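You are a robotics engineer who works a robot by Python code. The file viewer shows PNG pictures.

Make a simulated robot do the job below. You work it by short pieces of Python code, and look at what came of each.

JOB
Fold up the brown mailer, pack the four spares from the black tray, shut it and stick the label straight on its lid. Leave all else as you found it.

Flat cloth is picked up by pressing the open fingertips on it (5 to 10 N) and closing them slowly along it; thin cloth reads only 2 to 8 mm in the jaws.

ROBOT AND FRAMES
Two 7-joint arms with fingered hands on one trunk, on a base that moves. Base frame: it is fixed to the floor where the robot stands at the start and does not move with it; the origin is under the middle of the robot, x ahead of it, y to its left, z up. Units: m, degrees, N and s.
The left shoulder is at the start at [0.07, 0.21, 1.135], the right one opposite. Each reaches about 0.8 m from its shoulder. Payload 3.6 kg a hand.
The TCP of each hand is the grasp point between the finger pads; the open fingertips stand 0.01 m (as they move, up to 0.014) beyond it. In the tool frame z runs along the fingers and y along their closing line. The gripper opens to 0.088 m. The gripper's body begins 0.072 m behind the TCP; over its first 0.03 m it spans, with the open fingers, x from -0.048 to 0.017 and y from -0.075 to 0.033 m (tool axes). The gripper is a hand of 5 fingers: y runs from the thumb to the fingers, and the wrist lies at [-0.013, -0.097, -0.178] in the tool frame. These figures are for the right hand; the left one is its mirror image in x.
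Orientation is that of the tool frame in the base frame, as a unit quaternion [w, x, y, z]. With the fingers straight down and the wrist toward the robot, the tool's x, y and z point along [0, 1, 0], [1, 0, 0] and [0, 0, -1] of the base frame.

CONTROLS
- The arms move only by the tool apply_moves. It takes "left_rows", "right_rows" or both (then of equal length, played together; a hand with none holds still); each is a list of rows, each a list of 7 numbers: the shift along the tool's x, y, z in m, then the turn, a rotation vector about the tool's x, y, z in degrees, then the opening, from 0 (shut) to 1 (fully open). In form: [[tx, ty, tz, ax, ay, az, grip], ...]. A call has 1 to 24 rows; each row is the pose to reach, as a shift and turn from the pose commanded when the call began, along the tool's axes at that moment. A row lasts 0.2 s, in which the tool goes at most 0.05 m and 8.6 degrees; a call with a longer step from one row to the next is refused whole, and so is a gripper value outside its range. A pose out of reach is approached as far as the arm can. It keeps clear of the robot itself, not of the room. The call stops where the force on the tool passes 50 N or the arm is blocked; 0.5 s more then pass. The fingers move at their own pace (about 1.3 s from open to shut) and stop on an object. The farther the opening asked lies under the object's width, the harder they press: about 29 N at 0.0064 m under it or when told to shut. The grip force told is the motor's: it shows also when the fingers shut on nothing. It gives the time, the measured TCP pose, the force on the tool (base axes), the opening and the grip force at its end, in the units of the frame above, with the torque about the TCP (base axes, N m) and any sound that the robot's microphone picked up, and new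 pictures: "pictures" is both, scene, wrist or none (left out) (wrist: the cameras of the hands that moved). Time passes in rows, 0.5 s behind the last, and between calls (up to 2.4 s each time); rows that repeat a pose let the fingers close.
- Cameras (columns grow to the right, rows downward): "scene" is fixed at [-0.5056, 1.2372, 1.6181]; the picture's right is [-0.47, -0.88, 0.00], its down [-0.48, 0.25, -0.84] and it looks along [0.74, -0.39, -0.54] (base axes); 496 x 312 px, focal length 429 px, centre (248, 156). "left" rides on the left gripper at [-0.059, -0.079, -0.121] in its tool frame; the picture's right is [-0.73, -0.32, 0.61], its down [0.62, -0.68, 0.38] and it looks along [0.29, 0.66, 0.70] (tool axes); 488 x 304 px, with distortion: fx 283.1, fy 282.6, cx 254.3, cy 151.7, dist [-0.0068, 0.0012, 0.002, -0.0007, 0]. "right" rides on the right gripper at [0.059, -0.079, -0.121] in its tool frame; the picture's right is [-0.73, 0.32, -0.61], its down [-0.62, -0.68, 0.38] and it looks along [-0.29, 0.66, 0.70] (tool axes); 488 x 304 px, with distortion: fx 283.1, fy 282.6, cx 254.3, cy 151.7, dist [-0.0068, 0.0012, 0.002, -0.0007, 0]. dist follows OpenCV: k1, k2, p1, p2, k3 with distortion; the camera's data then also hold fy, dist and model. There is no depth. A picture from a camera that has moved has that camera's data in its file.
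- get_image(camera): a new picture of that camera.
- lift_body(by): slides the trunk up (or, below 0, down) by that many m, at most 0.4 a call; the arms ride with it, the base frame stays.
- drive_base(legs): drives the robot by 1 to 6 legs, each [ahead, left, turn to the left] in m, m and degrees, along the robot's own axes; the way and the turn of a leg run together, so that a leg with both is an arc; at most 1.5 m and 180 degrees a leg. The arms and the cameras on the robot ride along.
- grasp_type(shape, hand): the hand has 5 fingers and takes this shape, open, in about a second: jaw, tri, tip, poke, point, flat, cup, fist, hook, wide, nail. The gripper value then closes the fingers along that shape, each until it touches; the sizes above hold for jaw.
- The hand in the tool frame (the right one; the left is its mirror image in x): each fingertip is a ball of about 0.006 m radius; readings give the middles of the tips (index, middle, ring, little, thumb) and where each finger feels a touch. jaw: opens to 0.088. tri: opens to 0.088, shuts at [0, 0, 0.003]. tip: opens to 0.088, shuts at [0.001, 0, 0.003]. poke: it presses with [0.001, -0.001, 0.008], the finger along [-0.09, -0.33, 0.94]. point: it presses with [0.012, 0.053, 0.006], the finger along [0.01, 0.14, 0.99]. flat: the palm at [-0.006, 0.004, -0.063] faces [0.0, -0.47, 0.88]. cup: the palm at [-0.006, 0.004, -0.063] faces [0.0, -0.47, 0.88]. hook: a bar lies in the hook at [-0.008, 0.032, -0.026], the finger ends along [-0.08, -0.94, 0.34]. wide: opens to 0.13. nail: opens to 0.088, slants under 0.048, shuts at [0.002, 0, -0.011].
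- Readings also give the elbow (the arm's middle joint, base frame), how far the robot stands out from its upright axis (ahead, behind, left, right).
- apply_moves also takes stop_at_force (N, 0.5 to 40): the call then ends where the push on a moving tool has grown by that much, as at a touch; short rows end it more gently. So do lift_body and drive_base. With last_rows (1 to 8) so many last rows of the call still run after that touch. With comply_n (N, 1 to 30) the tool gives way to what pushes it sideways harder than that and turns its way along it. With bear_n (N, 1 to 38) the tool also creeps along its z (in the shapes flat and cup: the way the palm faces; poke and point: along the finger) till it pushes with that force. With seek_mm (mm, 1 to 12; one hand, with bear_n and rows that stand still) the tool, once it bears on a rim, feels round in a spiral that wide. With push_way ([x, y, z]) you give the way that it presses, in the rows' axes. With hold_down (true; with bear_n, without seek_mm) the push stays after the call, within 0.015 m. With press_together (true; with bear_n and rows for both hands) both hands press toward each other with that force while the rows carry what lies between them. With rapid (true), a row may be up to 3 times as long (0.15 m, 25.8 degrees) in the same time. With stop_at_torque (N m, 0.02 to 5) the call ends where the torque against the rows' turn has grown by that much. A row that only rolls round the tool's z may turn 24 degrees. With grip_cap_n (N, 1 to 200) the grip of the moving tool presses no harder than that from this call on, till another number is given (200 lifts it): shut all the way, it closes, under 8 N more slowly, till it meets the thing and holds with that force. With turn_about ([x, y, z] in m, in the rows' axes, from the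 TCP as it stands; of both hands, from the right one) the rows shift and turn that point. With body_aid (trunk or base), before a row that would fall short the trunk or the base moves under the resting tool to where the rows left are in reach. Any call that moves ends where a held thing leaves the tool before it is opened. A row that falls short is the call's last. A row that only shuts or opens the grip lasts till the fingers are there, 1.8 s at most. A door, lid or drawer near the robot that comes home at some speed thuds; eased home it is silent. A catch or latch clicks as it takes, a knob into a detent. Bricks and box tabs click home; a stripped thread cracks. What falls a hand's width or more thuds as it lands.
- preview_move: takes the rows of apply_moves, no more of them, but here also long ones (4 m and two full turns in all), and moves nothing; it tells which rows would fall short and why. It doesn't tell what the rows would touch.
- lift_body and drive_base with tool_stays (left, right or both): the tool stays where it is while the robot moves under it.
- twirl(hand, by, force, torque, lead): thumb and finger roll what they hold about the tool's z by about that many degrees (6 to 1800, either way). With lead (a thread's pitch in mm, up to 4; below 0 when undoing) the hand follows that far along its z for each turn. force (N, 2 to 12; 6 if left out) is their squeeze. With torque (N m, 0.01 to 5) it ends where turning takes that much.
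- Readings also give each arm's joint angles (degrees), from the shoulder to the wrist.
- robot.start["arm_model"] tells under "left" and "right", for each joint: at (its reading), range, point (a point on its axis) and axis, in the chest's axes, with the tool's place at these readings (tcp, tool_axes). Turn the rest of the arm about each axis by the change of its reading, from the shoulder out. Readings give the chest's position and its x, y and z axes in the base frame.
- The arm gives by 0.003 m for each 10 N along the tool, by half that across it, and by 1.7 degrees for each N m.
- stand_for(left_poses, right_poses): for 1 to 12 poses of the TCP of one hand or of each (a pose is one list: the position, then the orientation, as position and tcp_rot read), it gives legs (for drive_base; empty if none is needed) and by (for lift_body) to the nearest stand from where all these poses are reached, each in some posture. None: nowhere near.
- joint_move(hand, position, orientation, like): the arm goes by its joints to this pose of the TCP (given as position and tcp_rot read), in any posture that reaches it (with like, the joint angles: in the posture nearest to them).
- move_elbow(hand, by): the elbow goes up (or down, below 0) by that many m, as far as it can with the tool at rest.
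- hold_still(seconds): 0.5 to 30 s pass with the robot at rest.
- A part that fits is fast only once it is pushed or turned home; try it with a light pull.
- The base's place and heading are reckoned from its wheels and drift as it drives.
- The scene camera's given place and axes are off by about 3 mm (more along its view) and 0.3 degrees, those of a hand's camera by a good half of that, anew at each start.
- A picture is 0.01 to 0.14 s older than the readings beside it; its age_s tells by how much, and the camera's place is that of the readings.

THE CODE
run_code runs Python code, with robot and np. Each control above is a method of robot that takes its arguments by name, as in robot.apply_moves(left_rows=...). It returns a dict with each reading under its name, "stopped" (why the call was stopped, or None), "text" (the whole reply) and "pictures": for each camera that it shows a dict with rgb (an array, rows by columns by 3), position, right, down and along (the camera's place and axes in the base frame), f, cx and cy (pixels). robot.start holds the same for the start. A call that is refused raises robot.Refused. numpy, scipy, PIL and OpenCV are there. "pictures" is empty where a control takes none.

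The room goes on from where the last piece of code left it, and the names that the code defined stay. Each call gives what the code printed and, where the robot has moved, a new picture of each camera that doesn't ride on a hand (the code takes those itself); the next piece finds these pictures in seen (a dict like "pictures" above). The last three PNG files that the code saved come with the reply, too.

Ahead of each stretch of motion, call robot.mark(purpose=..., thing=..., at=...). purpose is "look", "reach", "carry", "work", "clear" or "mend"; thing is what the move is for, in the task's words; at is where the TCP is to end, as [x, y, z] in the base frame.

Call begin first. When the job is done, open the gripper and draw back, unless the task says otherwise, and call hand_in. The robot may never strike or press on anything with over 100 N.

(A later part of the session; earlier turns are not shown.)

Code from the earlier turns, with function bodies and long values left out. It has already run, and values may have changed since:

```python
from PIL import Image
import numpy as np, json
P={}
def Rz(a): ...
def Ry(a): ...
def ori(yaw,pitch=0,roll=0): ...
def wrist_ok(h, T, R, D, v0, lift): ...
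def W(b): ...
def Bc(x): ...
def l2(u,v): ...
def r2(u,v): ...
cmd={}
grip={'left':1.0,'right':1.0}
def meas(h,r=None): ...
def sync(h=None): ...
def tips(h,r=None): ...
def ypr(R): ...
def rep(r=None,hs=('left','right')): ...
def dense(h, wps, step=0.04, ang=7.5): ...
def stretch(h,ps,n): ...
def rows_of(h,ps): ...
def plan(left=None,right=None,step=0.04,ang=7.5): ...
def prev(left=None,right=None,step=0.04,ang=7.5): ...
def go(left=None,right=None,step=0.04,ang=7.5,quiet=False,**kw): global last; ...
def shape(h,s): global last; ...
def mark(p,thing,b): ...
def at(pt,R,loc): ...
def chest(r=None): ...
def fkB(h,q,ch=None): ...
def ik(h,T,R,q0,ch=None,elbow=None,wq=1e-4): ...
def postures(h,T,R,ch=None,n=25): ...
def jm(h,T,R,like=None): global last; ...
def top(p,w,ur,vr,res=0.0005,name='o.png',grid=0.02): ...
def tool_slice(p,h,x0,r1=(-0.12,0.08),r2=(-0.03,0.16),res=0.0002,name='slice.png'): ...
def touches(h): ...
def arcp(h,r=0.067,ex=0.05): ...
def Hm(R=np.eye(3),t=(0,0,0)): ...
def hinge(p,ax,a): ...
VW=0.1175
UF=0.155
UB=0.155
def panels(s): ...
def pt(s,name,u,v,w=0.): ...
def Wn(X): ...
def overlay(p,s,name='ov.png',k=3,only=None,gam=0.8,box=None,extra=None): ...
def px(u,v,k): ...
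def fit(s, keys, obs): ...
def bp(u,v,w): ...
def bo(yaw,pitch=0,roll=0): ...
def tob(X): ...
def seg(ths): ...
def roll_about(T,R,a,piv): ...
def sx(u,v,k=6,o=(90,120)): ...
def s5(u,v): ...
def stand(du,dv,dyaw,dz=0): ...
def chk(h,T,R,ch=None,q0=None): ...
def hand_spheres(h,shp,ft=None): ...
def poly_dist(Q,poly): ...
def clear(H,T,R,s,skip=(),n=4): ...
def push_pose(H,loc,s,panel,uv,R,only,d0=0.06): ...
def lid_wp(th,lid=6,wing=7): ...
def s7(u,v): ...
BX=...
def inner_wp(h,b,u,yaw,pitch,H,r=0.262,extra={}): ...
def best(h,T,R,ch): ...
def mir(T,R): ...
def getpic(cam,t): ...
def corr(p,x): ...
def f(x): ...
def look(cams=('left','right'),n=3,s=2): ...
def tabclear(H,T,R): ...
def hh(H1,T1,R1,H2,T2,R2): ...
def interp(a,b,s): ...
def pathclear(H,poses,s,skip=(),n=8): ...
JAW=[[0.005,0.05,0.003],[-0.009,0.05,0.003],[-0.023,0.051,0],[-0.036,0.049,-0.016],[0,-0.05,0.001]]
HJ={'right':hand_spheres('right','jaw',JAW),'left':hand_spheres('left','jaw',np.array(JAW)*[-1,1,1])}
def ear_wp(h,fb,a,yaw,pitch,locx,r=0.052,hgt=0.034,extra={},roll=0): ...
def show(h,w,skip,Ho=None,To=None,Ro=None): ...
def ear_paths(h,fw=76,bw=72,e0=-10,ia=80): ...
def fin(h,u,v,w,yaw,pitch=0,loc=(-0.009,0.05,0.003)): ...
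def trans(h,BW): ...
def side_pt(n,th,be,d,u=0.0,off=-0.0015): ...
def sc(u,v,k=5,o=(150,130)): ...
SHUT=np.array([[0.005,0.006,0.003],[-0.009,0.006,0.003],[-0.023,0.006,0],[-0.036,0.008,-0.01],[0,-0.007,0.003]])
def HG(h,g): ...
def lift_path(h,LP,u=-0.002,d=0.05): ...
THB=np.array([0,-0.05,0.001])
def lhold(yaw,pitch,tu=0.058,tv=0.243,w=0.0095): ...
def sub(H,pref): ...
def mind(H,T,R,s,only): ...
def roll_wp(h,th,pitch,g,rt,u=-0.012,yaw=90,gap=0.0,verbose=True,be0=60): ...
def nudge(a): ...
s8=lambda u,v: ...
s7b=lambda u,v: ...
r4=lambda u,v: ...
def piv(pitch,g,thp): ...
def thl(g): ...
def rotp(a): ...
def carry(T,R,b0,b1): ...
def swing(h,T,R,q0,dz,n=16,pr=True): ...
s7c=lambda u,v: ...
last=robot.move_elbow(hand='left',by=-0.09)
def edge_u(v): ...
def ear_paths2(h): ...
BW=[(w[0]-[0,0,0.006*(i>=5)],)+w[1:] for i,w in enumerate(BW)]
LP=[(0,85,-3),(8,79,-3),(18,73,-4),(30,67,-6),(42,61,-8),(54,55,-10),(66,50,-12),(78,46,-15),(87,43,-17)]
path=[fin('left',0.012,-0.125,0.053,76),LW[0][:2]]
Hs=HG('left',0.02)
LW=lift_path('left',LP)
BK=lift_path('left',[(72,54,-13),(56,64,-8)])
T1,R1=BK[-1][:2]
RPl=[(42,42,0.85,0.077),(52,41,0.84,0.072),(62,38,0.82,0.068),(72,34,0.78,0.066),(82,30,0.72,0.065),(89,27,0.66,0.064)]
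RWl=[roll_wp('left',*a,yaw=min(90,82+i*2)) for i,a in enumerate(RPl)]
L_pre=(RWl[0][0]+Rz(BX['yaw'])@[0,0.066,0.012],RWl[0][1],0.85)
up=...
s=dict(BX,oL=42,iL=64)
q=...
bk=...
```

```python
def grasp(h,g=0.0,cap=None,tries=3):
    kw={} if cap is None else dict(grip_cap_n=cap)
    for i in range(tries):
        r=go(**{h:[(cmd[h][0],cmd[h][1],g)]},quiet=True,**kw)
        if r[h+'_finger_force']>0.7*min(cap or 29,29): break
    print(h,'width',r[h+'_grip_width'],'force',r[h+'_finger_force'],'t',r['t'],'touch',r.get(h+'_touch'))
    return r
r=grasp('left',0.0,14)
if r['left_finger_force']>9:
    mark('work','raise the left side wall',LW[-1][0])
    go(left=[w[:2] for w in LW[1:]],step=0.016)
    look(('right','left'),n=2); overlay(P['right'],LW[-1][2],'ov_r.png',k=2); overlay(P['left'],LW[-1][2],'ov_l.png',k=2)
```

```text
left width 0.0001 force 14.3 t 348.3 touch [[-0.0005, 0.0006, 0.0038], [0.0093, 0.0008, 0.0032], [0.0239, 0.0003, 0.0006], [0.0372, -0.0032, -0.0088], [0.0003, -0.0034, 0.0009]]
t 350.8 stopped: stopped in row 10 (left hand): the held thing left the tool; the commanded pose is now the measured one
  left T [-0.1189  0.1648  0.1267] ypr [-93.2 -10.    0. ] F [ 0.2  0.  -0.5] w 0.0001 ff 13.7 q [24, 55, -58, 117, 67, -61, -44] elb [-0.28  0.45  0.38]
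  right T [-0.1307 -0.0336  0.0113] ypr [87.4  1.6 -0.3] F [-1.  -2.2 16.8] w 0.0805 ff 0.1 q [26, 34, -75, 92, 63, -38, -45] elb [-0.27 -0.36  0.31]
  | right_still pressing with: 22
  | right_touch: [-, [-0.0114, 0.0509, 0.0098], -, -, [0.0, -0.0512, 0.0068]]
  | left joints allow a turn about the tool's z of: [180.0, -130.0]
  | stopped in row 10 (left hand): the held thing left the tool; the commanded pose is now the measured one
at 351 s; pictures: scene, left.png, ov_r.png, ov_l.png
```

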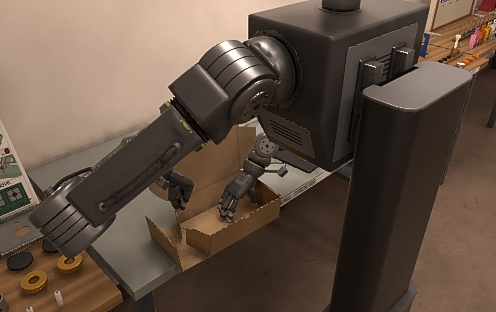

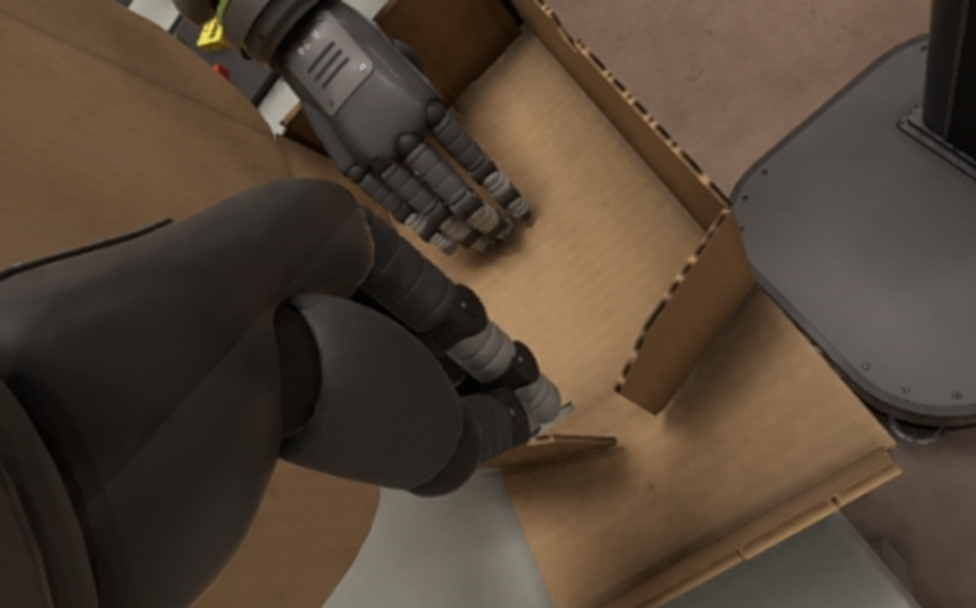

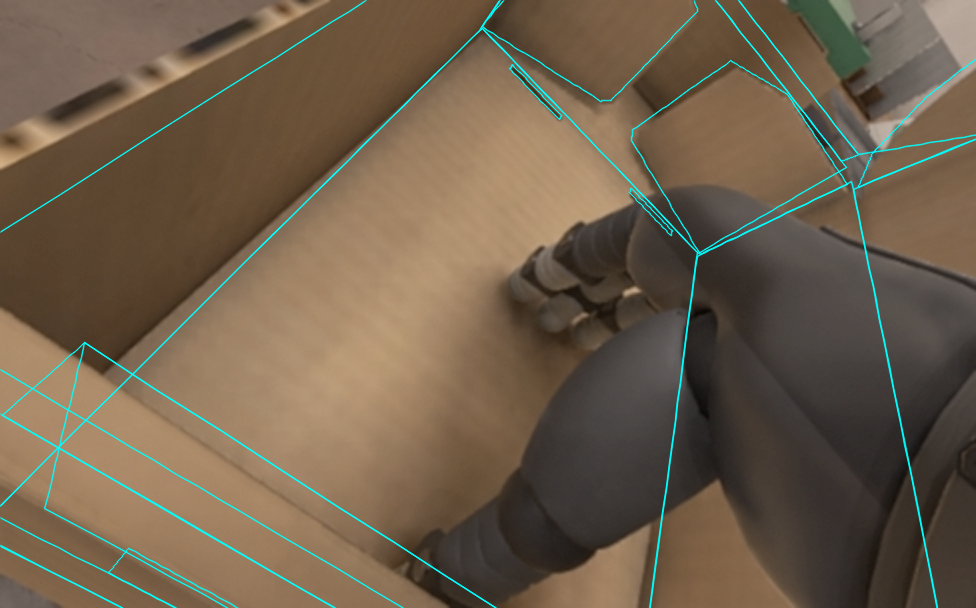

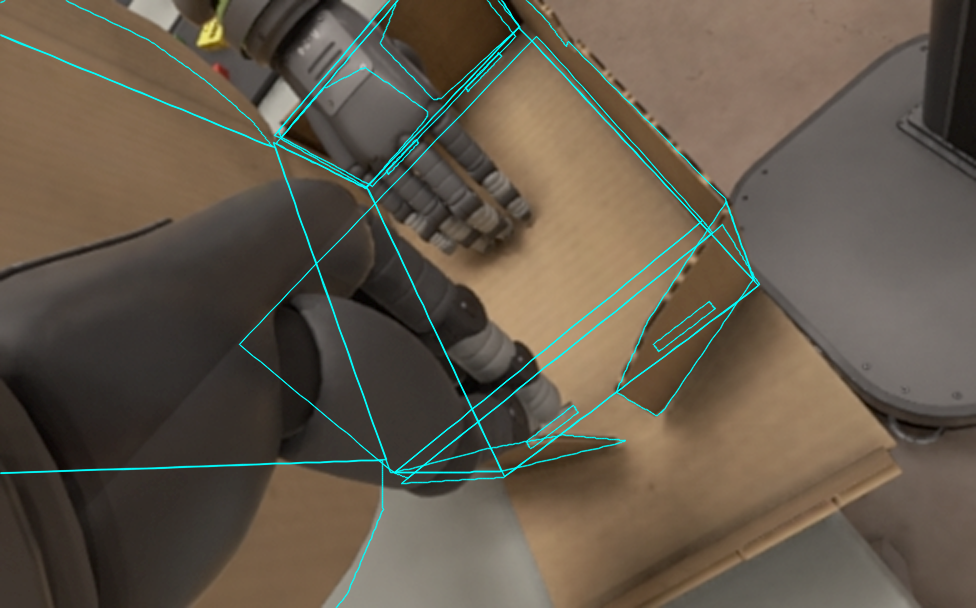

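```python
look(('left','right','scene'),n=3)
pL=P['left']
obs=[(pL,px(657,415,2),'efL',(-0.081,0.189,-0.0015)),(pL,px(618,390,2),'efL',(-0.138,0.191,-0.0015)),(pL,px(727,208,2),'front',(-UF,VW,-0.0015)),(pL,px(617,442,2),'ebL',(0.081,0.189,-0.0015)),(pL,px(760,284,2),'base',(-0.0775,0.1205)),(pL,px(895,445,2),'oL',(-0.078,0.1985)),(pL,px(902,473,2),'iL',(-0.072,0.2815,-0.0015)),(pL,px(283,125,2),'back',(UB,-VW))]
t=fit(dict(BX,oL=0),['u','v','efL','ebL','front','iL','oL'],obs)
def rhook(tv,pitch,w=0.0095,u=-0.013):
    R=bo(90,pitch); return at(bp(u,tv,w),R,THB),R
def ear_contact(T,R,k):
    for a in np.arange(130,55,-1.):
        c=mind(HJ['right'],T,R,dict(BX,**{k:a}),(k,))
        X=T+HJ['right'][0]@R.T; M=panels(dict(BX,**{k:a}))[k][0]
        if c[0]<0: return a,c[2],c[3]
    return None
for pitch in (16,20):
  for tv in (0.075,0.065,0.055,0.045,0.035,0.025):
    T,R=rhook(tv,pitch); print(pitch,tv,'tip',tob(T+R@[-0.009,0.05,0.003]).round(3),ear_contact(T,R,'efL'),ear_contact(T,R,'ebL'),[x[:3] for x in clear(HJ['right'],T,R,BX,skip=('efL','ebL','base'),n=3)][1:2])
```

```text
{'u': -0.1249, 'v': 0.0121, 'efL': 70.5858, 'ebL': 71.1991, 'front': 85.1499, 'iL': 96.8019, 'oL': -9.7263} res [ 0.6 -0.2 -2.3  2.6  0.  -3.5  1.9 -0.5 -1.6  2.3 -0.2 -2.5  3.  -2.6
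 -5.4  9.4]
16 0.075 tip [-0.004  0.172  0.035] (np.float64(130.0), 'th_0.3', [-0.134, 0.201, -0.005]) (np.float64(65.0), 'f3_0.6', [0.145, 0.185, -0.008]) [(0.0241, 'front', 'cam')]
16 0.065 tip [-0.004  0.162  0.035] (np.float64(84.0), 'f0_0.2', [-0.15, 0.184, -0.006]) (np.float64(74.0), 'f3_0.6', [0.145, 0.181, -0.009]) [(0.0243, 'front', 'cam')]
16 0.055 tip [-0.004  0.152  0.035] (np.float64(93.0), 'f0_0.2', [-0.15, 0.183, -0.006]) (np.float64(86.0), 'f3_0.5', [0.151, 0.177, -0.007]) [(0.0238, 'front', 'cam')]
16 0.045 tip [-0.004  0.142  0.035] (np.float64(102.0), 'f0_0.2', [-0.15, 0.183, -0.006]) (np.float64(96.0), 'f3_0.5', [0.151, 0.176, -0.007]) [(0.0238, 'front', 'cam')]
16 0.035 tip [-0.004  0.132  0.035] (np.float64(109.0), 'f0_0.4', [-0.143, 0.183, -0.01]) (np.float64(106.0), 'f3_0.5', [0.151, 0.176, -0.007]) [(0.0238, 'front', 'cam')]
16 0.025 tip [-0.004  0.122  0.035] (np.float64(117.0), 'f0_0.4', [-0.143, 0.185, -0.01]) (np.float64(113.0), 'f3_0.5', [0.151, 0.179, -0.005]) [(0.0238, 'front', 'cam')]
20 0.075 tip [-0.004  0.17   0.042] (np.float64(130.0), 'th_0.3', [-0.134, 0.203, -0.002]) (np.float64(65.0), 'f3_0.8', [0.144, 0.185, -0.008]) [(0.0198, 'front', 'cam')]
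20 0.065 tip [-0.004  0.16   0.042] (np.float64(85.0), 'f0_0.4', [-0.147, 0.184, -0.008]) (np.float64(75.0), 'f3_0.6', [0.151, 0.179, -0.005]) [(0.0189, 'front', 'cam')]
20 0.055 tip [-0.004  0.15   0.042] (np.float64(94.0), 'f0_0.4', [-0.147, 0.182, -0.008]) (np.float64(86.0), 'f3_0.6', [0.151, 0.177, -0.007]) [(0.0189, 'front', 'cam')]
20 0.045 tip [-0.004  0.14   0.042] (np.float64(103.0), 'f0_0.4', [-0.147, 0.182, -0.009]) (np.float64(96.0), 'f3_0.6', [0.151, 0.175, -0.007]) [(0.0189, 'front', 'cam')]
20 0.035 tip [-0.004  0.13   0.042] (np.float64(110.0), 'f0_0.4', [-0.147, 0.184, -0.007]) (np.float64(106.0), 'f3_0.6', [0.151, 0.176, -0.008]) [(0.0189, 'front', 'cam')]
20 0.025 tip [-0.004  0.12   0.042] (np.float64(116.0), 'f0_0.4', [-0.147, 0.188, -0.005]) (np.float64(113.0), 'f3_0.6', [0.151, 0.179, -0.006]) [(0.0189, 'front', 'cam')]
at 354 s; pictures: left.png, right.png, scene.png
```

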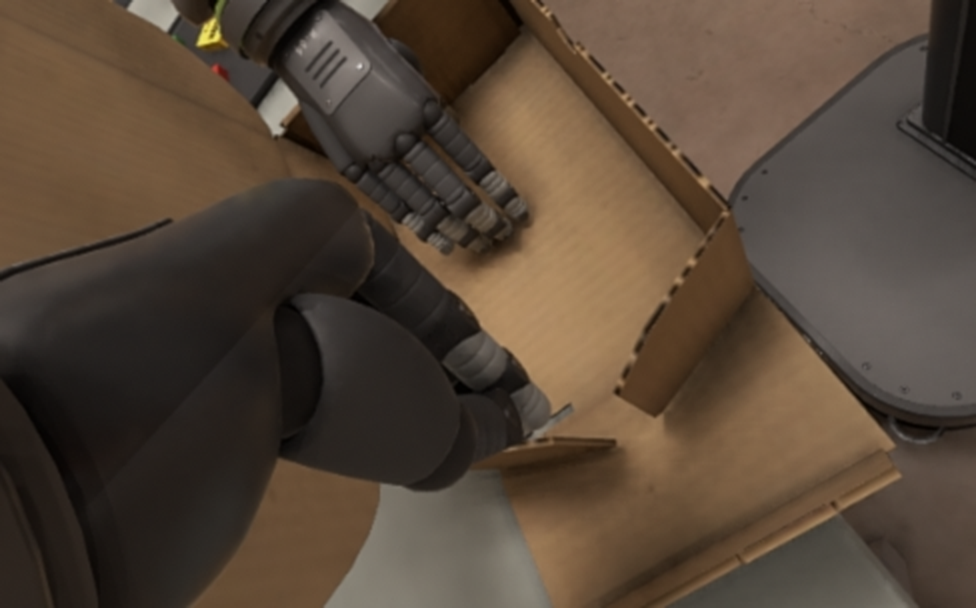

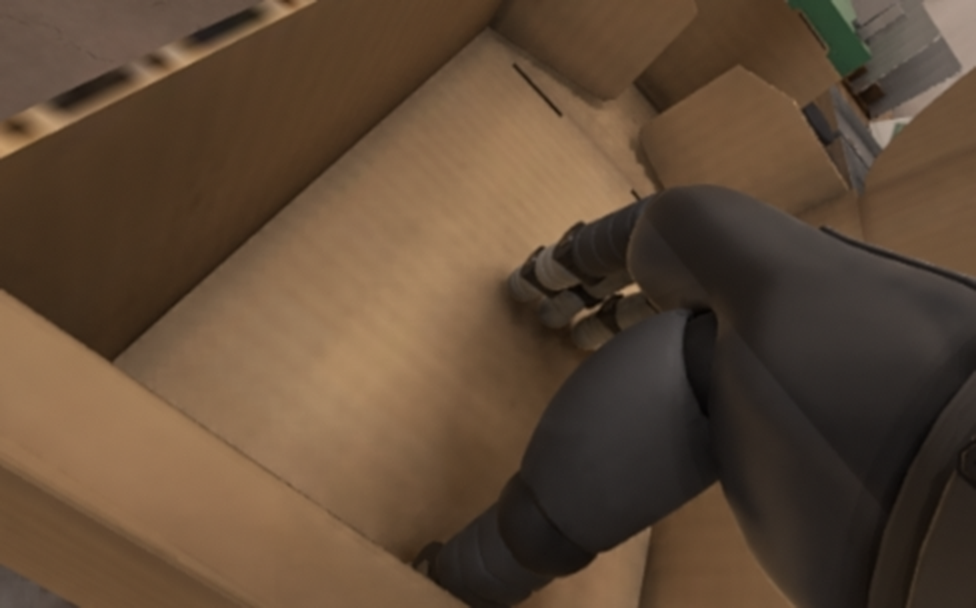

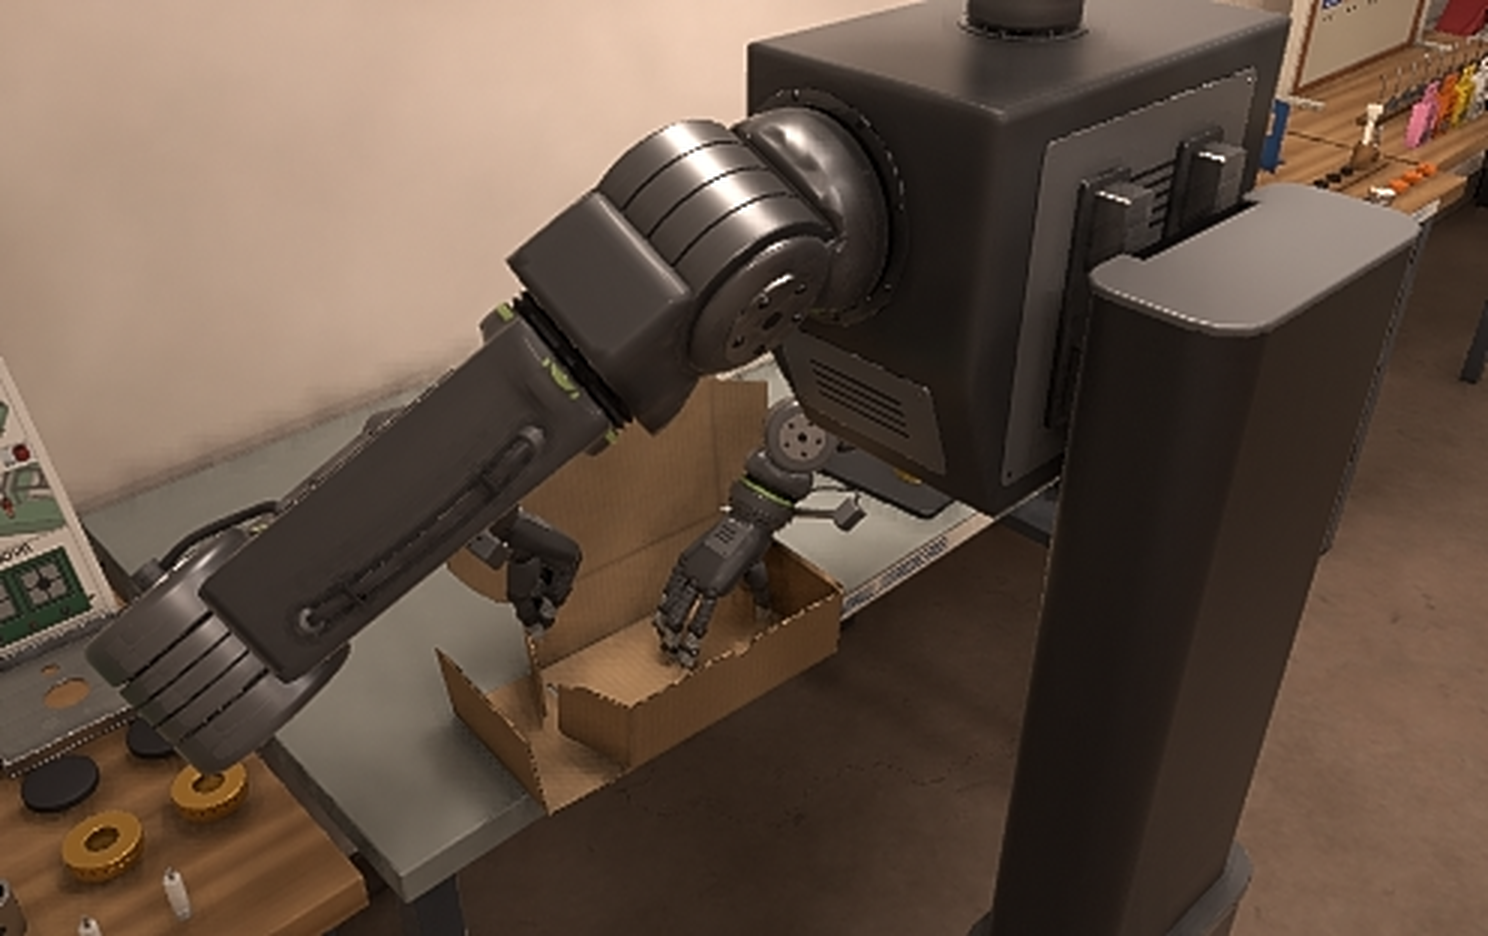

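```python
import inspect
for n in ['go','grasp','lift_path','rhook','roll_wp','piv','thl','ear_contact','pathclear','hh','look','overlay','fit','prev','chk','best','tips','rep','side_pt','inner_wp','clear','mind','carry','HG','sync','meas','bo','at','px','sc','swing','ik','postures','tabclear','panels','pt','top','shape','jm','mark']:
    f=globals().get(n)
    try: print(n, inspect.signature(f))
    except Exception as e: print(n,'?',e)
print(BX)
print(LP)
for p in LW: print(tob(*p[:2]) if True else None, p[2:] )
```

```text
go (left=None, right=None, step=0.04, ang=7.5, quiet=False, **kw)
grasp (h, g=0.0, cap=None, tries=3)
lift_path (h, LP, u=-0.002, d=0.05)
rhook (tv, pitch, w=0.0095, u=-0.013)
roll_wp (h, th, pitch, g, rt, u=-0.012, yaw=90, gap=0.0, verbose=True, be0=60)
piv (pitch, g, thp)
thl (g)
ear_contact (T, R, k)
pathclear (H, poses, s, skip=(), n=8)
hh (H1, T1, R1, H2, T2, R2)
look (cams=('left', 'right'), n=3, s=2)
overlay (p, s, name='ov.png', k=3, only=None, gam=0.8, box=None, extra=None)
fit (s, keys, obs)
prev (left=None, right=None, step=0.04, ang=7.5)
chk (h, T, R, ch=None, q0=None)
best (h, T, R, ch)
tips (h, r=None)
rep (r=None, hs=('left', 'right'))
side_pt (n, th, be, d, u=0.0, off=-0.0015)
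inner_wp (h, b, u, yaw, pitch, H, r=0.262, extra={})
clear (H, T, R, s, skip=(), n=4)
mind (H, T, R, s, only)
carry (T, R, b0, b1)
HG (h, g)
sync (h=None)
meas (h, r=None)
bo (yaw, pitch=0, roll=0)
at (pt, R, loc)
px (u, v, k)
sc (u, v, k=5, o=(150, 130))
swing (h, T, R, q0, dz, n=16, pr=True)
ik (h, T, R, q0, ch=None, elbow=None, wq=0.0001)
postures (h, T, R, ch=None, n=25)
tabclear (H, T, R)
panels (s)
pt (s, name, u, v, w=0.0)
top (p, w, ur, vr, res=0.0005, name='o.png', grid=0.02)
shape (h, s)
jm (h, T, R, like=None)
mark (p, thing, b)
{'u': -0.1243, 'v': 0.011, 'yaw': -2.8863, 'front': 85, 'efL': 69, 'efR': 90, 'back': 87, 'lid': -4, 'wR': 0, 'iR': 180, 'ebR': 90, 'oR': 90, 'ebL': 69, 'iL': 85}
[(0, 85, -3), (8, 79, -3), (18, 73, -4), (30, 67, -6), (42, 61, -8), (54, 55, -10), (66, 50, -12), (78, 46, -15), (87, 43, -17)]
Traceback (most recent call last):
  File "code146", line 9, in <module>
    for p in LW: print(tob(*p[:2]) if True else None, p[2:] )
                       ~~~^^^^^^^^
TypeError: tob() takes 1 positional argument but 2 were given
at 354 s; pictures: none, as the robot has not moved
```

```python
def ypr(R):
    # brute-force yaw/pitch/roll readout
    from scipy.optimize import least_squares
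    best_=None
    for y0 in (-90,0,90,180):
        r=least_squares(lambda x:(bo(*x)-R).ravel(),[y0,0,0])
        if best_ is None or r.cost<best_.cost: best_=r
    return np.round(best_.x,1)
for p in LW: print(np.round(Bc(p[0]),4), ypr(p[1]), p[2:])
print(type(cmd), {h:(np.round(Bc(cmd[h][0]),4), ypr(cmd[h][1])) for h in cmd}, grip)
try:
    print(up if not callable(up) else 'fn')
except Exception as e: print(e)
print('L_pre',np.round(Bc(L_pre[0]),4),ypr(L_pre[1]))
look(('left','right','scene'))
overlay(P['left'],BX,'a.png',k=2); overlay(P['right'],BX,'b.png',k=2)
```

```text
[-0.7288 -0.4784 -0.7596] [-90.  -3.   0.] ({'u': -0.1243, 'v': 0.011, 'yaw': -2.8863, 'front': 85, 'efL': 69, 'efR': 90, 'back': 87, 'lid': -4, 'wR': 0, 'iR': 180, 'ebR': 90, 'oR': 90, 'ebL': 69, 'iL': 85, 'oL': 0},)
[-0.7298 -0.4812 -0.7481] [-90.  -3.   0.] ({'u': -0.1243, 'v': 0.011, 'yaw': -2.8863, 'front': 85, 'efL': 69, 'efR': 90, 'back': 87, 'lid': -4, 'wR': 0, 'iR': 180, 'ebR': 90, 'oR': 90, 'ebL': 69, 'iL': 79, 'oL': 8},)
[-0.7322 -0.488  -0.7342] [-90.  -4.   0.] ({'u': -0.1243, 'v': 0.011, 'yaw': -2.8863, 'front': 85, 'efL': 69, 'efR': 90, 'back': 87, 'lid': -4, 'wR': 0, 'iR': 180, 'ebR': 90, 'oR': 90, 'ebL': 69, 'iL': 73, 'oL': 18},)
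[-0.7364 -0.5002 -0.7189] [-90.  -6.  -0.] ({'u': -0.1243, 'v': 0.011, 'yaw': -2.8863, 'front': 85, 'efL': 69, 'efR': 90, 'back': 87, 'lid': -4, 'wR': 0, 'iR': 180, 'ebR': 90, 'oR': 90, 'ebL': 69, 'iL': 67, 'oL': 30},)
[-0.7417 -0.5152 -0.7061] [-90.  -8.  -0.] ({'u': -0.1243, 'v': 0.011, 'yaw': -2.8863, 'front': 85, 'efL': 69, 'efR': 90, 'back': 87, 'lid': -4, 'wR': 0, 'iR': 180, 'ebR': 90, 'oR': 90, 'ebL': 69, 'iL': 61, 'oL': 42},)
[-0.7478 -0.5325 -0.6963] [-90. -10.  -0.] ({'u': -0.1243, 'v': 0.011, 'yaw': -2.8863, 'front': 85, 'efL': 69, 'efR': 90, 'back': 87, 'lid': -4, 'wR': 0, 'iR': 180, 'ebR': 90, 'oR': 90, 'ebL': 69, 'iL': 55, 'oL': 54},)
[-0.7548 -0.5524 -0.6902] [-90. -12.  -0.] ({'u': -0.1243, 'v': 0.011, 'yaw': -2.8863, 'front': 85, 'efL': 69, 'efR': 90, 'back': 87, 'lid': -4, 'wR': 0, 'iR': 180, 'ebR': 90, 'oR': 90, 'ebL': 69, 'iL': 50, 'oL': 66},)
[-0.7624 -0.5741 -0.6886] [-90. -15.  -0.] ({'u': -0.1243, 'v': 0.011, 'yaw': -2.8863, 'front': 85, 'efL': 69, 'efR': 90, 'back': 87, 'lid': -4, 'wR': 0, 'iR': 180, 'ebR': 90, 'oR': 90, 'ebL': 69, 'iL': 46, 'oL': 78},)
[-0.7682 -0.5906 -0.6903] [-90. -17.  -0.] ({'u': -0.1243, 'v': 0.011, 'yaw': -2.8863, 'front': 85, 'efL': 69, 'efR': 90, 'back': 87, 'lid': -4, 'wR': 0, 'iR': 180, 'ebR': 90, 'oR': 90, 'ebL': 69, 'iL': 43, 'oL': 87},)
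<class 'dict'> {'left': (array([-0.7475, -0.5306, -0.6933]), array([269.7, -10. ,   0. ])), 'right': (array([-0.8141, -0.717 , -0.817 ]), array([-269.9,    1.6,   -0.4]))} {'left': 0.0, 'right': 1.0}
[(array([-0.12052397,  0.12561295,  0.12835186]), array([[ 0.99873143, -0.04906356,  0.01132722],
       [-0.05035413, -0.973134  ,  0.22466569],
       [ 0.        , -0.22495105, -0.97437006]])), (array([-0.11923565,  0.15116566,  0.12168274]), array([[ 0.99873143, -0.04986409,  0.00700794],
       [-0.05035413, -0.98901184,  0.13899655],
       [ 0.        , -0.1391731 , -0.99026807]])), (array([-0.11923565,  0.15316566,  0.12368274]), array([[ 0.99873143, -0.04986409,  0.00700794],
       [-0.05035413, -0.98901184,  0.13899655],
       [ 0.        , -0.1391731 , -0.99026807]]), 0.25), (array([-0.11923565,  0.15716566,  0.13968274]), array([[ 9.99880360e-01, -1.54470376e-02,  8.09544936e-04],
       [-1.54682363e-02, -9.98510058e-01,  5.23296948e-02],
       [ 0.00000000e+00, -5.23359562e-02, -9.98629535e-01]]), 0.45), (array([-0.11923565,  0.16716566,  0.16168274]), array([[ 0.99981109,  0.01933003,  0.00203167],
       [ 0.01943651, -0.99433402, -0.10450872],
       [ 0.        ,  0.10452846, -0.9945219 ]]), 0.55), (array([-0.12223565,  0.20616566,  0.15668274]), array([[ 0.99852371,  0.05036238,  0.02034772],
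       [ 0.05431757, -0.92581506, -0.37405357],
       [ 0.        ,  0.37460659, -0.92718385]]), 0.7), (array([-0.12100342,  0.23942359,  0.11301161]), array([[ 0.99601978,  0.07118435,  0.05364125],
       [ 0.08913246, -0.79545677, -0.59941967],
       [ 0.        ,  0.60181502, -0.79863551]]), 0.85), (array([-0.12100342,  0.23142359,  0.09101161]), array([[ 0.99601978,  0.06623832,  0.05964126],
       [ 0.08913246, -0.74018695, -0.66646732],
       [ 0.        ,  0.66913061, -0.74314483]]), 0.85)]
L_pre [-0.7307 -0.4661 -0.729 ] [-82.  42.   0.]
at 356 s; pictures: scene.png, a.png, b.png
```

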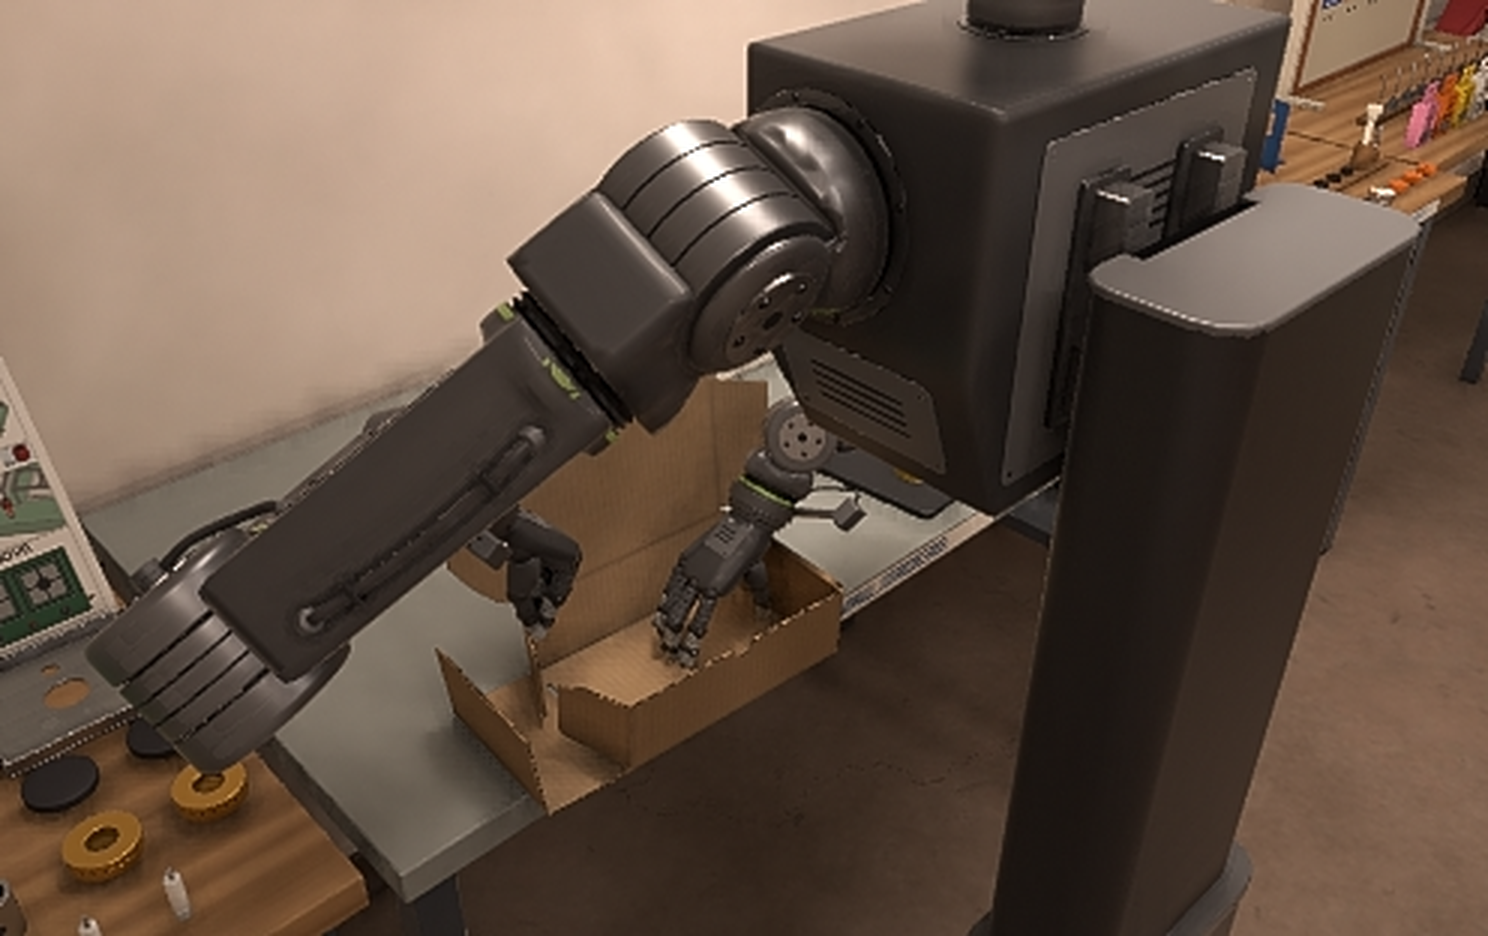

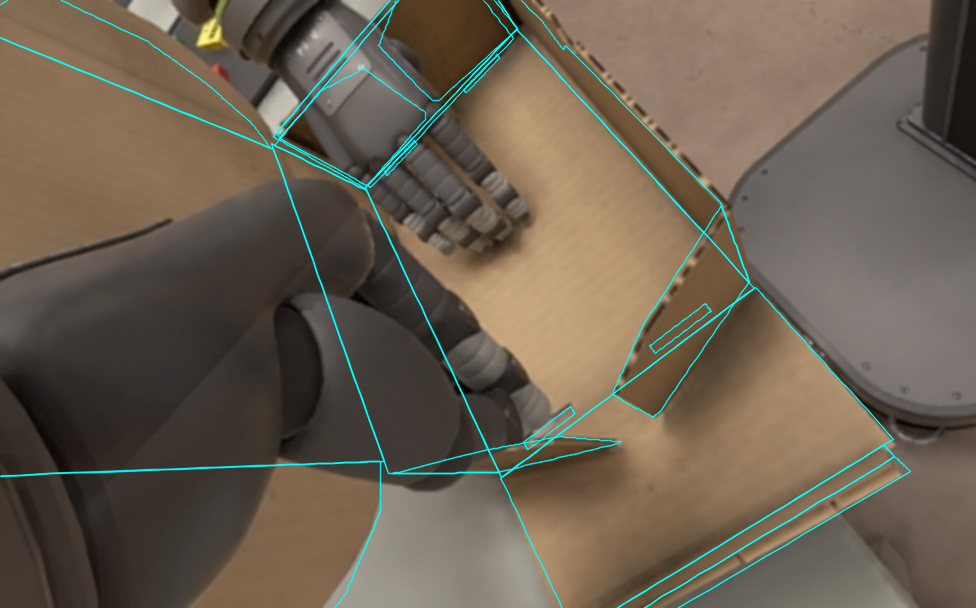

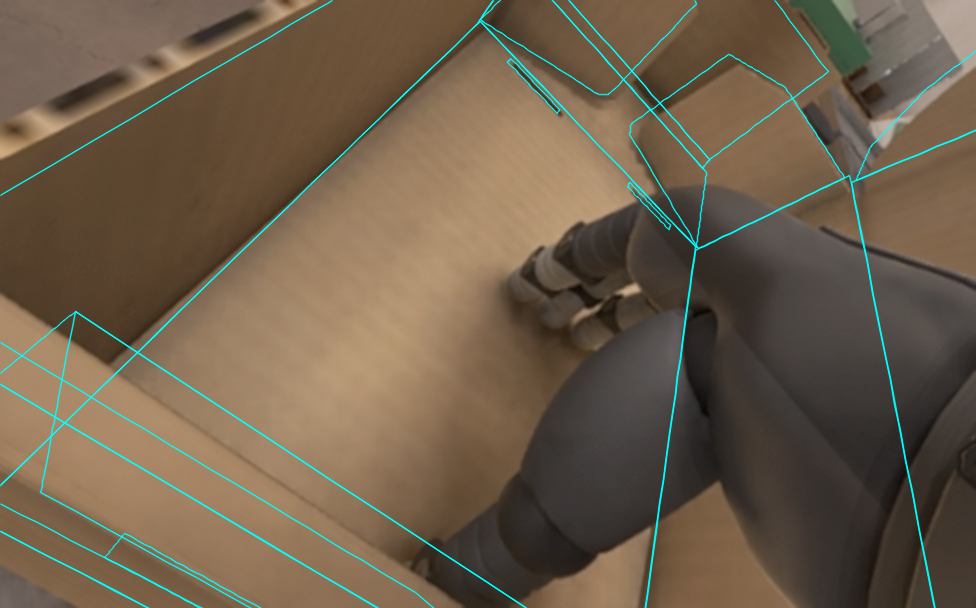

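```python
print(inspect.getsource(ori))
def ypr(R):
    from scipy.optimize import least_squares
    y0=np.degrees(np.arctan2(R[1,0],R[0,0]))-90
    r=min((least_squares(lambda x:(ori(*x)-R).ravel(),[y,0,0]) for y in (y0,y0+90,y0-90)),key=lambda r:r.cost)
    x=r.x; x=(x+180)%360-180
    return x
print(ypr(cmd['left'][1]),ypr(cmd['right'][1]))
print(panels(BX)['efL'][1].round(4).tolist())
for tv,p,g in ((0.045,20,1),(0.035,20,1),(0.04,20,0.6),(0.04,20,0.3),(0.04,25,0.5)):
    R=bo(90,p); T=at(bp(-0.013,tv,0.0095),R,thl(g)); H=HG('right',g)
    ft=SHUT+(np.array(JAW)-SHUT)*g
    print('R',tv,p,g,'tips',tob(T+ft@R.T)[:4].round(3).tolist())
    for th,be,pl in ((0,85,12),(18,76,10),(30,68,10),(42,60,8),(54,52,6),(66,45,2),(78,40,-4),(87,38,-8),(87,43,-17)):
        TL,RL,s=lift_path('left',[(th,be,pl)])[0]
        print('   ',th,be,pl,'hh',hh(HG('left',0.02),TL,RL,H,T,R),'R-wall',mind(H,T,R,s,('oL','iL','sL'))[:3])
```

```text
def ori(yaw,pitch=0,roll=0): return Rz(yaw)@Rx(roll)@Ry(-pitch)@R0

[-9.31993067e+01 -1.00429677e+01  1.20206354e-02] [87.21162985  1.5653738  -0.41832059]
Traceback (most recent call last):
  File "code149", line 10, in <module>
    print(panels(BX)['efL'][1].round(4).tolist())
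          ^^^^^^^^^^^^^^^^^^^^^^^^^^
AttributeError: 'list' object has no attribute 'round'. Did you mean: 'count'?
at 356 s; pictures: none, as the robot has not moved
```

```python
print(np.round(panels(BX)['efL'][1],4).tolist())
for tv,p,g in ((0.045,20,1),(0.035,20,1),(0.04,20,0.6),(0.04,20,0.3),(0.04,25,0.5)):
    R=bo(90,p); T=at(bp(-0.013,tv,0.0095),R,thl(g)); H=HG('right',g)
    ft=SHUT+(np.array(JAW)-SHUT)*g
    print('R',tv,p,g,'tips',tob(T+ft@R.T)[:4].round(3).tolist())
    for th,be,pl in ((0,85,12),(18,76,10),(30,68,10),(42,60,8),(54,52,6),(66,45,2),(78,40,-4),(87,38,-8),(87,43,-17)):
        TL,RL,s=lift_path('left',[(th,be,pl)])[0]
        print('   ',th,be,pl,'hh',hh(HG('left',0.02),TL,RL,H,T,R),'R-wall',mind(H,T,R,s,('oL','iL','sL'))[:3])
```

```text
[[-0.0795, 0.1175], [-0.0795, 0.187], [-0.083, 0.191], [-0.138, 0.191], [-0.1505, 0.165], [-0.153, 0.1175]]
R 0.045 20 1 tips [[-0.018, 0.141, 0.043], [-0.004, 0.141, 0.043], [0.01, 0.141, 0.047], [0.023, 0.134, 0.061]]
    0 85 12 hh (0.0408, 'f1_0.5', 'f1_0.6') R-wall (0.0344, 'oL', 'f0_1.0')
    18 76 10 hh (0.0381, 'f1_0.6', 'f1_0.5') R-wall (0.0261, 'oL', 'f0_1.0')
    30 68 10 hh (0.037, 'f1_0.9', 'f1_0.5') R-wall (0.0187, 'oL', 'f0_1.0')
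    42 60 8 hh (0.0327, 'f0_1.0', 'f1_0.5') R-wall (0.0102, 'oL', 'f0_1.0')
    54 52 6 hh (0.0292, 'f0_1.0', 'f1_0.4') R-wall (0.001, 'oL', 'f0_1.0')
    66 45 2 hh (0.025, 'f0_1.0', 'f1_0.2') R-wall (-0.006, 'oL', 'f0_1.0')
    78 40 -4 hh (0.0174, 'f0_1.0', 'f1_0.0') R-wall (-0.0066, 'oL', 'f2_0.8')
    87 38 -8 hh (0.0077, 'f1_1.0', 'palm') R-wall (-0.0076, 'sL', 'f1_0.4')
    87 43 -17 hh (0.0033, 'f1_1.0', 'palm') R-wall (-0.0076, 'sL', 'f1_0.4')
R 0.035 20 1 tips [[-0.018, 0.131, 0.043], [-0.004, 0.131, 0.043], [0.01, 0.131, 0.047], [0.023, 0.124, 0.061]]
    0 85 12 hh (0.05, 'f1_0.5', 'f1_0.6') R-wall (0.0344, 'oL', 'f0_1.0')
    18 76 10 hh (0.0465, 'f1_0.6', 'f1_0.5') R-wall (0.0292, 'oL', 'f1_1.0')
    30 68 10 hh (0.0449, 'f1_0.8', 'f1_0.5') R-wall (0.0237, 'oL', 'f1_1.0')
    42 60 8 hh (0.0406, 'f0_1.0', 'f1_0.5') R-wall (0.0169, 'oL', 'f1_1.0')
    54 52 6 hh (0.0358, 'f0_1.0', 'f1_0.4') R-wall (0.0091, 'oL', 'f0_1.0')
    66 45 2 hh (0.0296, 'f0_1.0', 'f1_0.2') R-wall (0.0007, 'oL', 'f1_1.0')
    78 40 -4 hh (0.0214, 'f0_1.0', 'f1_0.1') R-wall (-0.006, 'oL', 'f0_1.0')
    87 38 -8 hh (0.0123, 'f1_1.0', 'palm') R-wall (-0.0069, 'oL', 'f1_0.6')
    87 43 -17 hh (0.0073, 'f1_1.0', 'palm') R-wall (-0.0069, 'oL', 'f1_0.6')
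R 0.04 20 0.6 tips [[-0.018, 0.103, 0.031], [-0.004, 0.103, 0.031], [0.01, 0.102, 0.034], [0.023, 0.097, 0.047]]
    0 85 12 hh (0.0722, 'f1_0.5', 'f1_0.5') R-wall (0.0236, 'oL', 'f0_1.0')
    18 76 10 hh (0.0688, 'f1_0.6', 'f1_0.5') R-wall (0.0236, 'oL', 'f0_1.0')
    30 68 10 hh (0.0674, 'f1_0.8', 'f1_0.4') R-wall (0.0236, 'oL', 'f0_1.0')
    42 60 8 hh (0.0628, 'f1_0.9', 'f1_0.4') R-wall (0.0233, 'oL', 'f0_1.0')
    54 52 6 hh (0.0561, 'f0_1.0', 'f1_0.4') R-wall (0.0218, 'oL', 'f0_1.0')
    66 45 2 hh (0.0469, 'f0_1.0', 'f1_0.2') R-wall (0.0191, 'oL', 'f0_1.0')
    78 40 -4 hh (0.0342, 'f0_1.0', 'f1_0.0') R-wall (0.0152, 'oL', 'f0_1.0')
    87 38 -8 hh (0.0225, 'f0_1.0', 'f1_0.0') R-wall (0.0109, 'oL', 'f1_0.8')
    87 43 -17 hh (0.0173, 'f1_0.9', 'palm') R-wall (0.0109, 'oL', 'f1_0.8')
R 0.04 20 0.3 tips [[-0.018, 0.078, 0.022], [-0.004, 0.078, 0.022], [0.01, 0.077, 0.025], [0.023, 0.074, 0.036]]
    0 85 12 hh (0.0919, 'f1_0.5', 'f1_0.5') R-wall (0.0387, 'oL', 'f1_1.0')
    18 76 10 hh (0.0881, 'f1_0.6', 'f1_0.4') R-wall (0.0387, 'oL', 'f0_1.0')
    30 68 10 hh (0.0857, 'f1_0.8', 'f1_0.4') R-wall (0.0387, 'oL', 'f0_1.0')
    42 60 8 hh (0.0801, 'f1_0.8', 'f1_0.2') R-wall (0.0387, 'oL', 'f1_1.0')
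    54 52 6 hh (0.0727, 'f1_0.8', 'f1_0.1') R-wall (0.0387, 'oL', 'f1_1.0')
    66 45 2 hh (0.0615, 'f1_0.8', 'f1_0.0') R-wall (0.0387, 'oL', 'f1_1.0')
    78 40 -4 hh (0.0462, 'f1_0.9', 'f1_0.0') R-wall (0.0366, 'oL', 'f1_0.8')
    87 38 -8 hh (0.0327, 'f0_1.0', 'f1_0.0') R-wall (0.0308, 'oL', 'f1_0.6')
    87 43 -17 hh (0.0273, 'f1_0.8', 'palm') R-wall (0.0308, 'oL', 'f1_0.6')
R 0.04 25 0.5 tips [[-0.018, 0.093, 0.033], [-0.004, 0.093, 0.033], [0.01, 0.092, 0.036], [0.023, 0.086, 0.048]]
    0 85 12 hh (0.0821, 'f1_0.5', 'f1_0.5') R-wall (0.0312, 'oL', 'f0_1.0')
    18 76 10 hh (0.0775, 'f1_0.6', 'f1_0.5') R-wall (0.0312, 'oL', 'f0_1.0')
    30 68 10 hh (0.0754, 'f1_0.8', 'f1_0.5') R-wall (0.0312, 'oL', 'f0_1.0')
    42 60 8 hh (0.0707, 'f1_0.8', 'f1_0.4') R-wall (0.0312, 'oL', 'f1_1.0')
    54 52 6 hh (0.0638, 'f0_1.0', 'f1_0.4') R-wall (0.0307, 'oL', 'f0_1.0')
    66 45 2 hh (0.0538, 'f0_1.0', 'f1_0.2') R-wall (0.0287, 'oL', 'f0_1.0')
    78 40 -4 hh (0.0404, 'f0_1.0', 'f1_0.1') R-wall (0.0252, 'oL', 'f0_1.0')
    87 38 -8 hh (0.0277, 'f0_1.0', 'f1_0.0') R-wall (0.0211, 'oL', 'f1_0.9')
    87 43 -17 hh (0.0227, 'f0_1.0', 'f1_0.0') R-wall (0.0211, 'oL', 'f1_0.9')
at 356 s; pictures: none, as the robot has not moved
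```

```python
LP2=[(0,85,12),(8,81,11),(18,76,10),(30,68,9),(42,60,7),(52,54,4)]
LW=lift_path('left',LP2)
T0,R0_,_=LW[0]
Tab=T0-R0_[:,2]*0.055
print(tob(T0),tob(Tab))
w1=(cmd['left'][0]*0.5+Tab*0.5+[0,0,0.012],bo(-90,1),0.25)
pathclear(HG('left',0.45),[cmd['left'],w1,(Tab,R0_),(T0,R0_)],BX)
prev(left=[w1,(Tab,R0_,0.45),(T0,R0_,0.45)])
mark('reach','mailer left inner wall',T0)
go(left=[w1,(Tab,R0_,0.45)],step=0.02,ang=6,grip_cap_n=200)
look(('left',)); overlay(P['left'],BX,'a.png',k=2)
```

```text
[-0.002       0.21013676  0.06034258] [-0.002       0.2215719   0.11414069]
  seg 0 (0.0359, 'iL', 'th_1.0', [-0.002, 0.324, 0.004]) tab (0.1093, 'f0_1.0')
  seg 1 (0.0271, 'iL', 'f1_1.0', [0.007, 0.309, 0.018]) tab (0.0962, 'th_1.0')
  seg 2 (0.0152, 'iL', 'f1_1.0', [0.007, 0.282, 0.021]) tab (0.0424, 'th_1.0')
6 rows; every row is in reach
left fingertips at the last pose, as now bent (base frame): [[0.272, 1.062, 0.879], [0.283, 1.061, 0.877], [0.296, 1.067, 0.882], [0.308, 1.07, 0.891], [0.277, 1.064, 0.881]]
t 359.8 stopped: None
  left T [-0.1164  0.2311  0.1142] ypr [-93.2  12.    0.1] F [0.6 0.1 0.5] w 0.0383 ff 0.1 q [12, 65, -47, 100, 113, -52, -92] elb [-0.33  0.48  0.41]
  right T [-0.1301 -0.0343  0.0114] ypr [87.3  1.4 -0.6] F [-0.5 -4.  22.2] w 0.0778 ff 0.1 q [26, 34, -75, 92, 63, -38, -45] elb [-0.27 -0.36  0.31]
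  | right_still pressing with: 22
  | right_touch: [-, [-0.011, 0.0517, 0.0091], -, -, [0.0017, -0.0529, 0.0062]]
  | left joints allow a turn about the tool's z of: [180.0, -40.0]
at 360 s; pictures: scene, left.png, a.png
```

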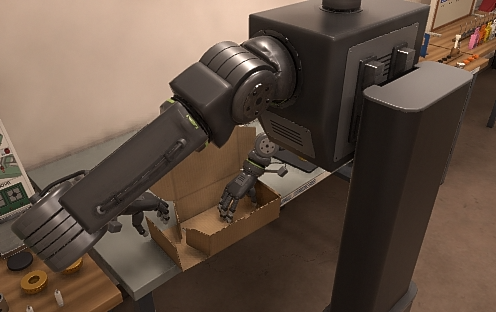

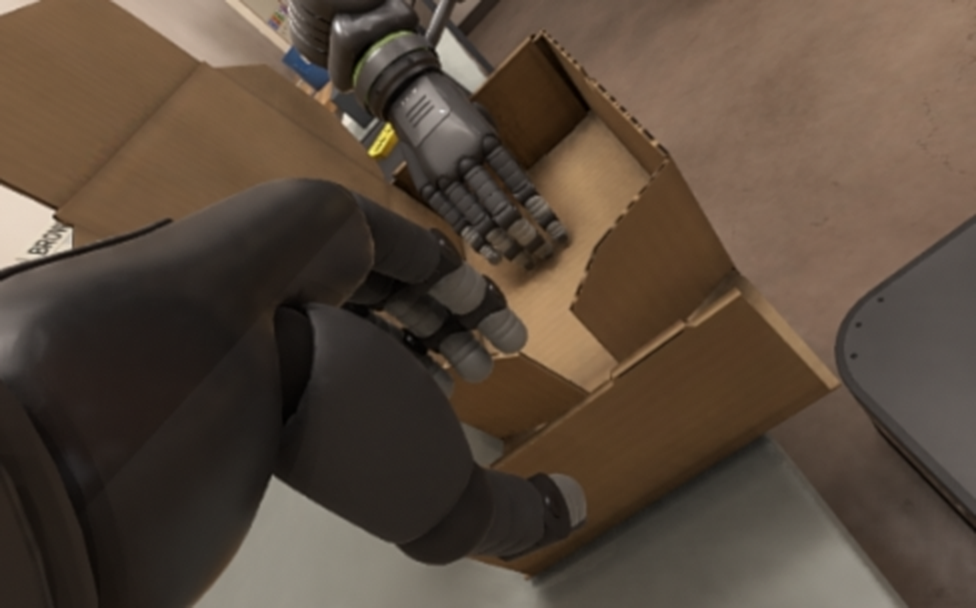

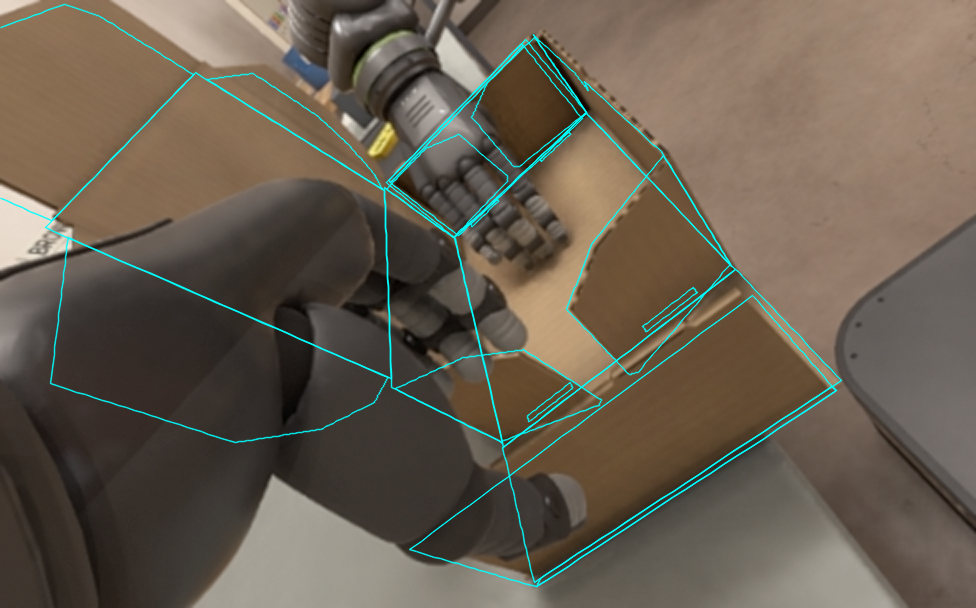

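```python
LP2=[(0,88,12),(8,83,11),(18,77,10),(30,69,9),(42,61,7),(52,55,4)]
LW=lift_path('left',LP2)
T0,R0L,_=LW[0]
go(left=[(T0,R0L,0.35)],step=0.02,ang=6,stop_at_force=6,quiet=True); print(last['stopped'])
grasp('left',0,200); rep(last,['left'])
look(('left',)); overlay(P['left'],dict(BX,iL=88),'a.png',k=2)
```

```text
None
left width 0.0 force 28.5 t 366.6 touch [[-0.0045, -0.001, 0.002], [0.0062, -0.0004, 0.0021], [0.024, -0.0008, 0.0014], [0.0356, -0.0017, -0.0101], [-0.0008, -0.0044, 0.0025]]
t 366.6 stopped: None
  left T [-0.116   0.2174  0.0602] ypr [-93.4  11.9   0.3] F [ 0.6 -0.7 -0.2] w 0.0 ff 28.5 q [11, 56, -49, 91, 110, -52, -97] elb [-0.32  0.46  0.37]
  | left_mean force: [-0.08, 0.04, 0.18]
  | left_touch: [[-0.0045, -0.001, 0.002], [0.0062, -0.0004, 0.0021], [0.024, -0.0008, 0.0014], [0.0356, -0.0017, -0.0101], [-0.0008, -0.0044, 0.0025]]
  | right_mean force: [0.46, -4.64, 22.31]
  | right_still pressing with: 22
  | right_touch: [-, [-0.0097, 0.0517, 0.009], -, -, [0.0033, -0.053, 0.0059]]
  | left joints allow a turn about the tool's z of: [180.0, -40.0]
at 367 s; pictures: scene, left.png, a.png
```

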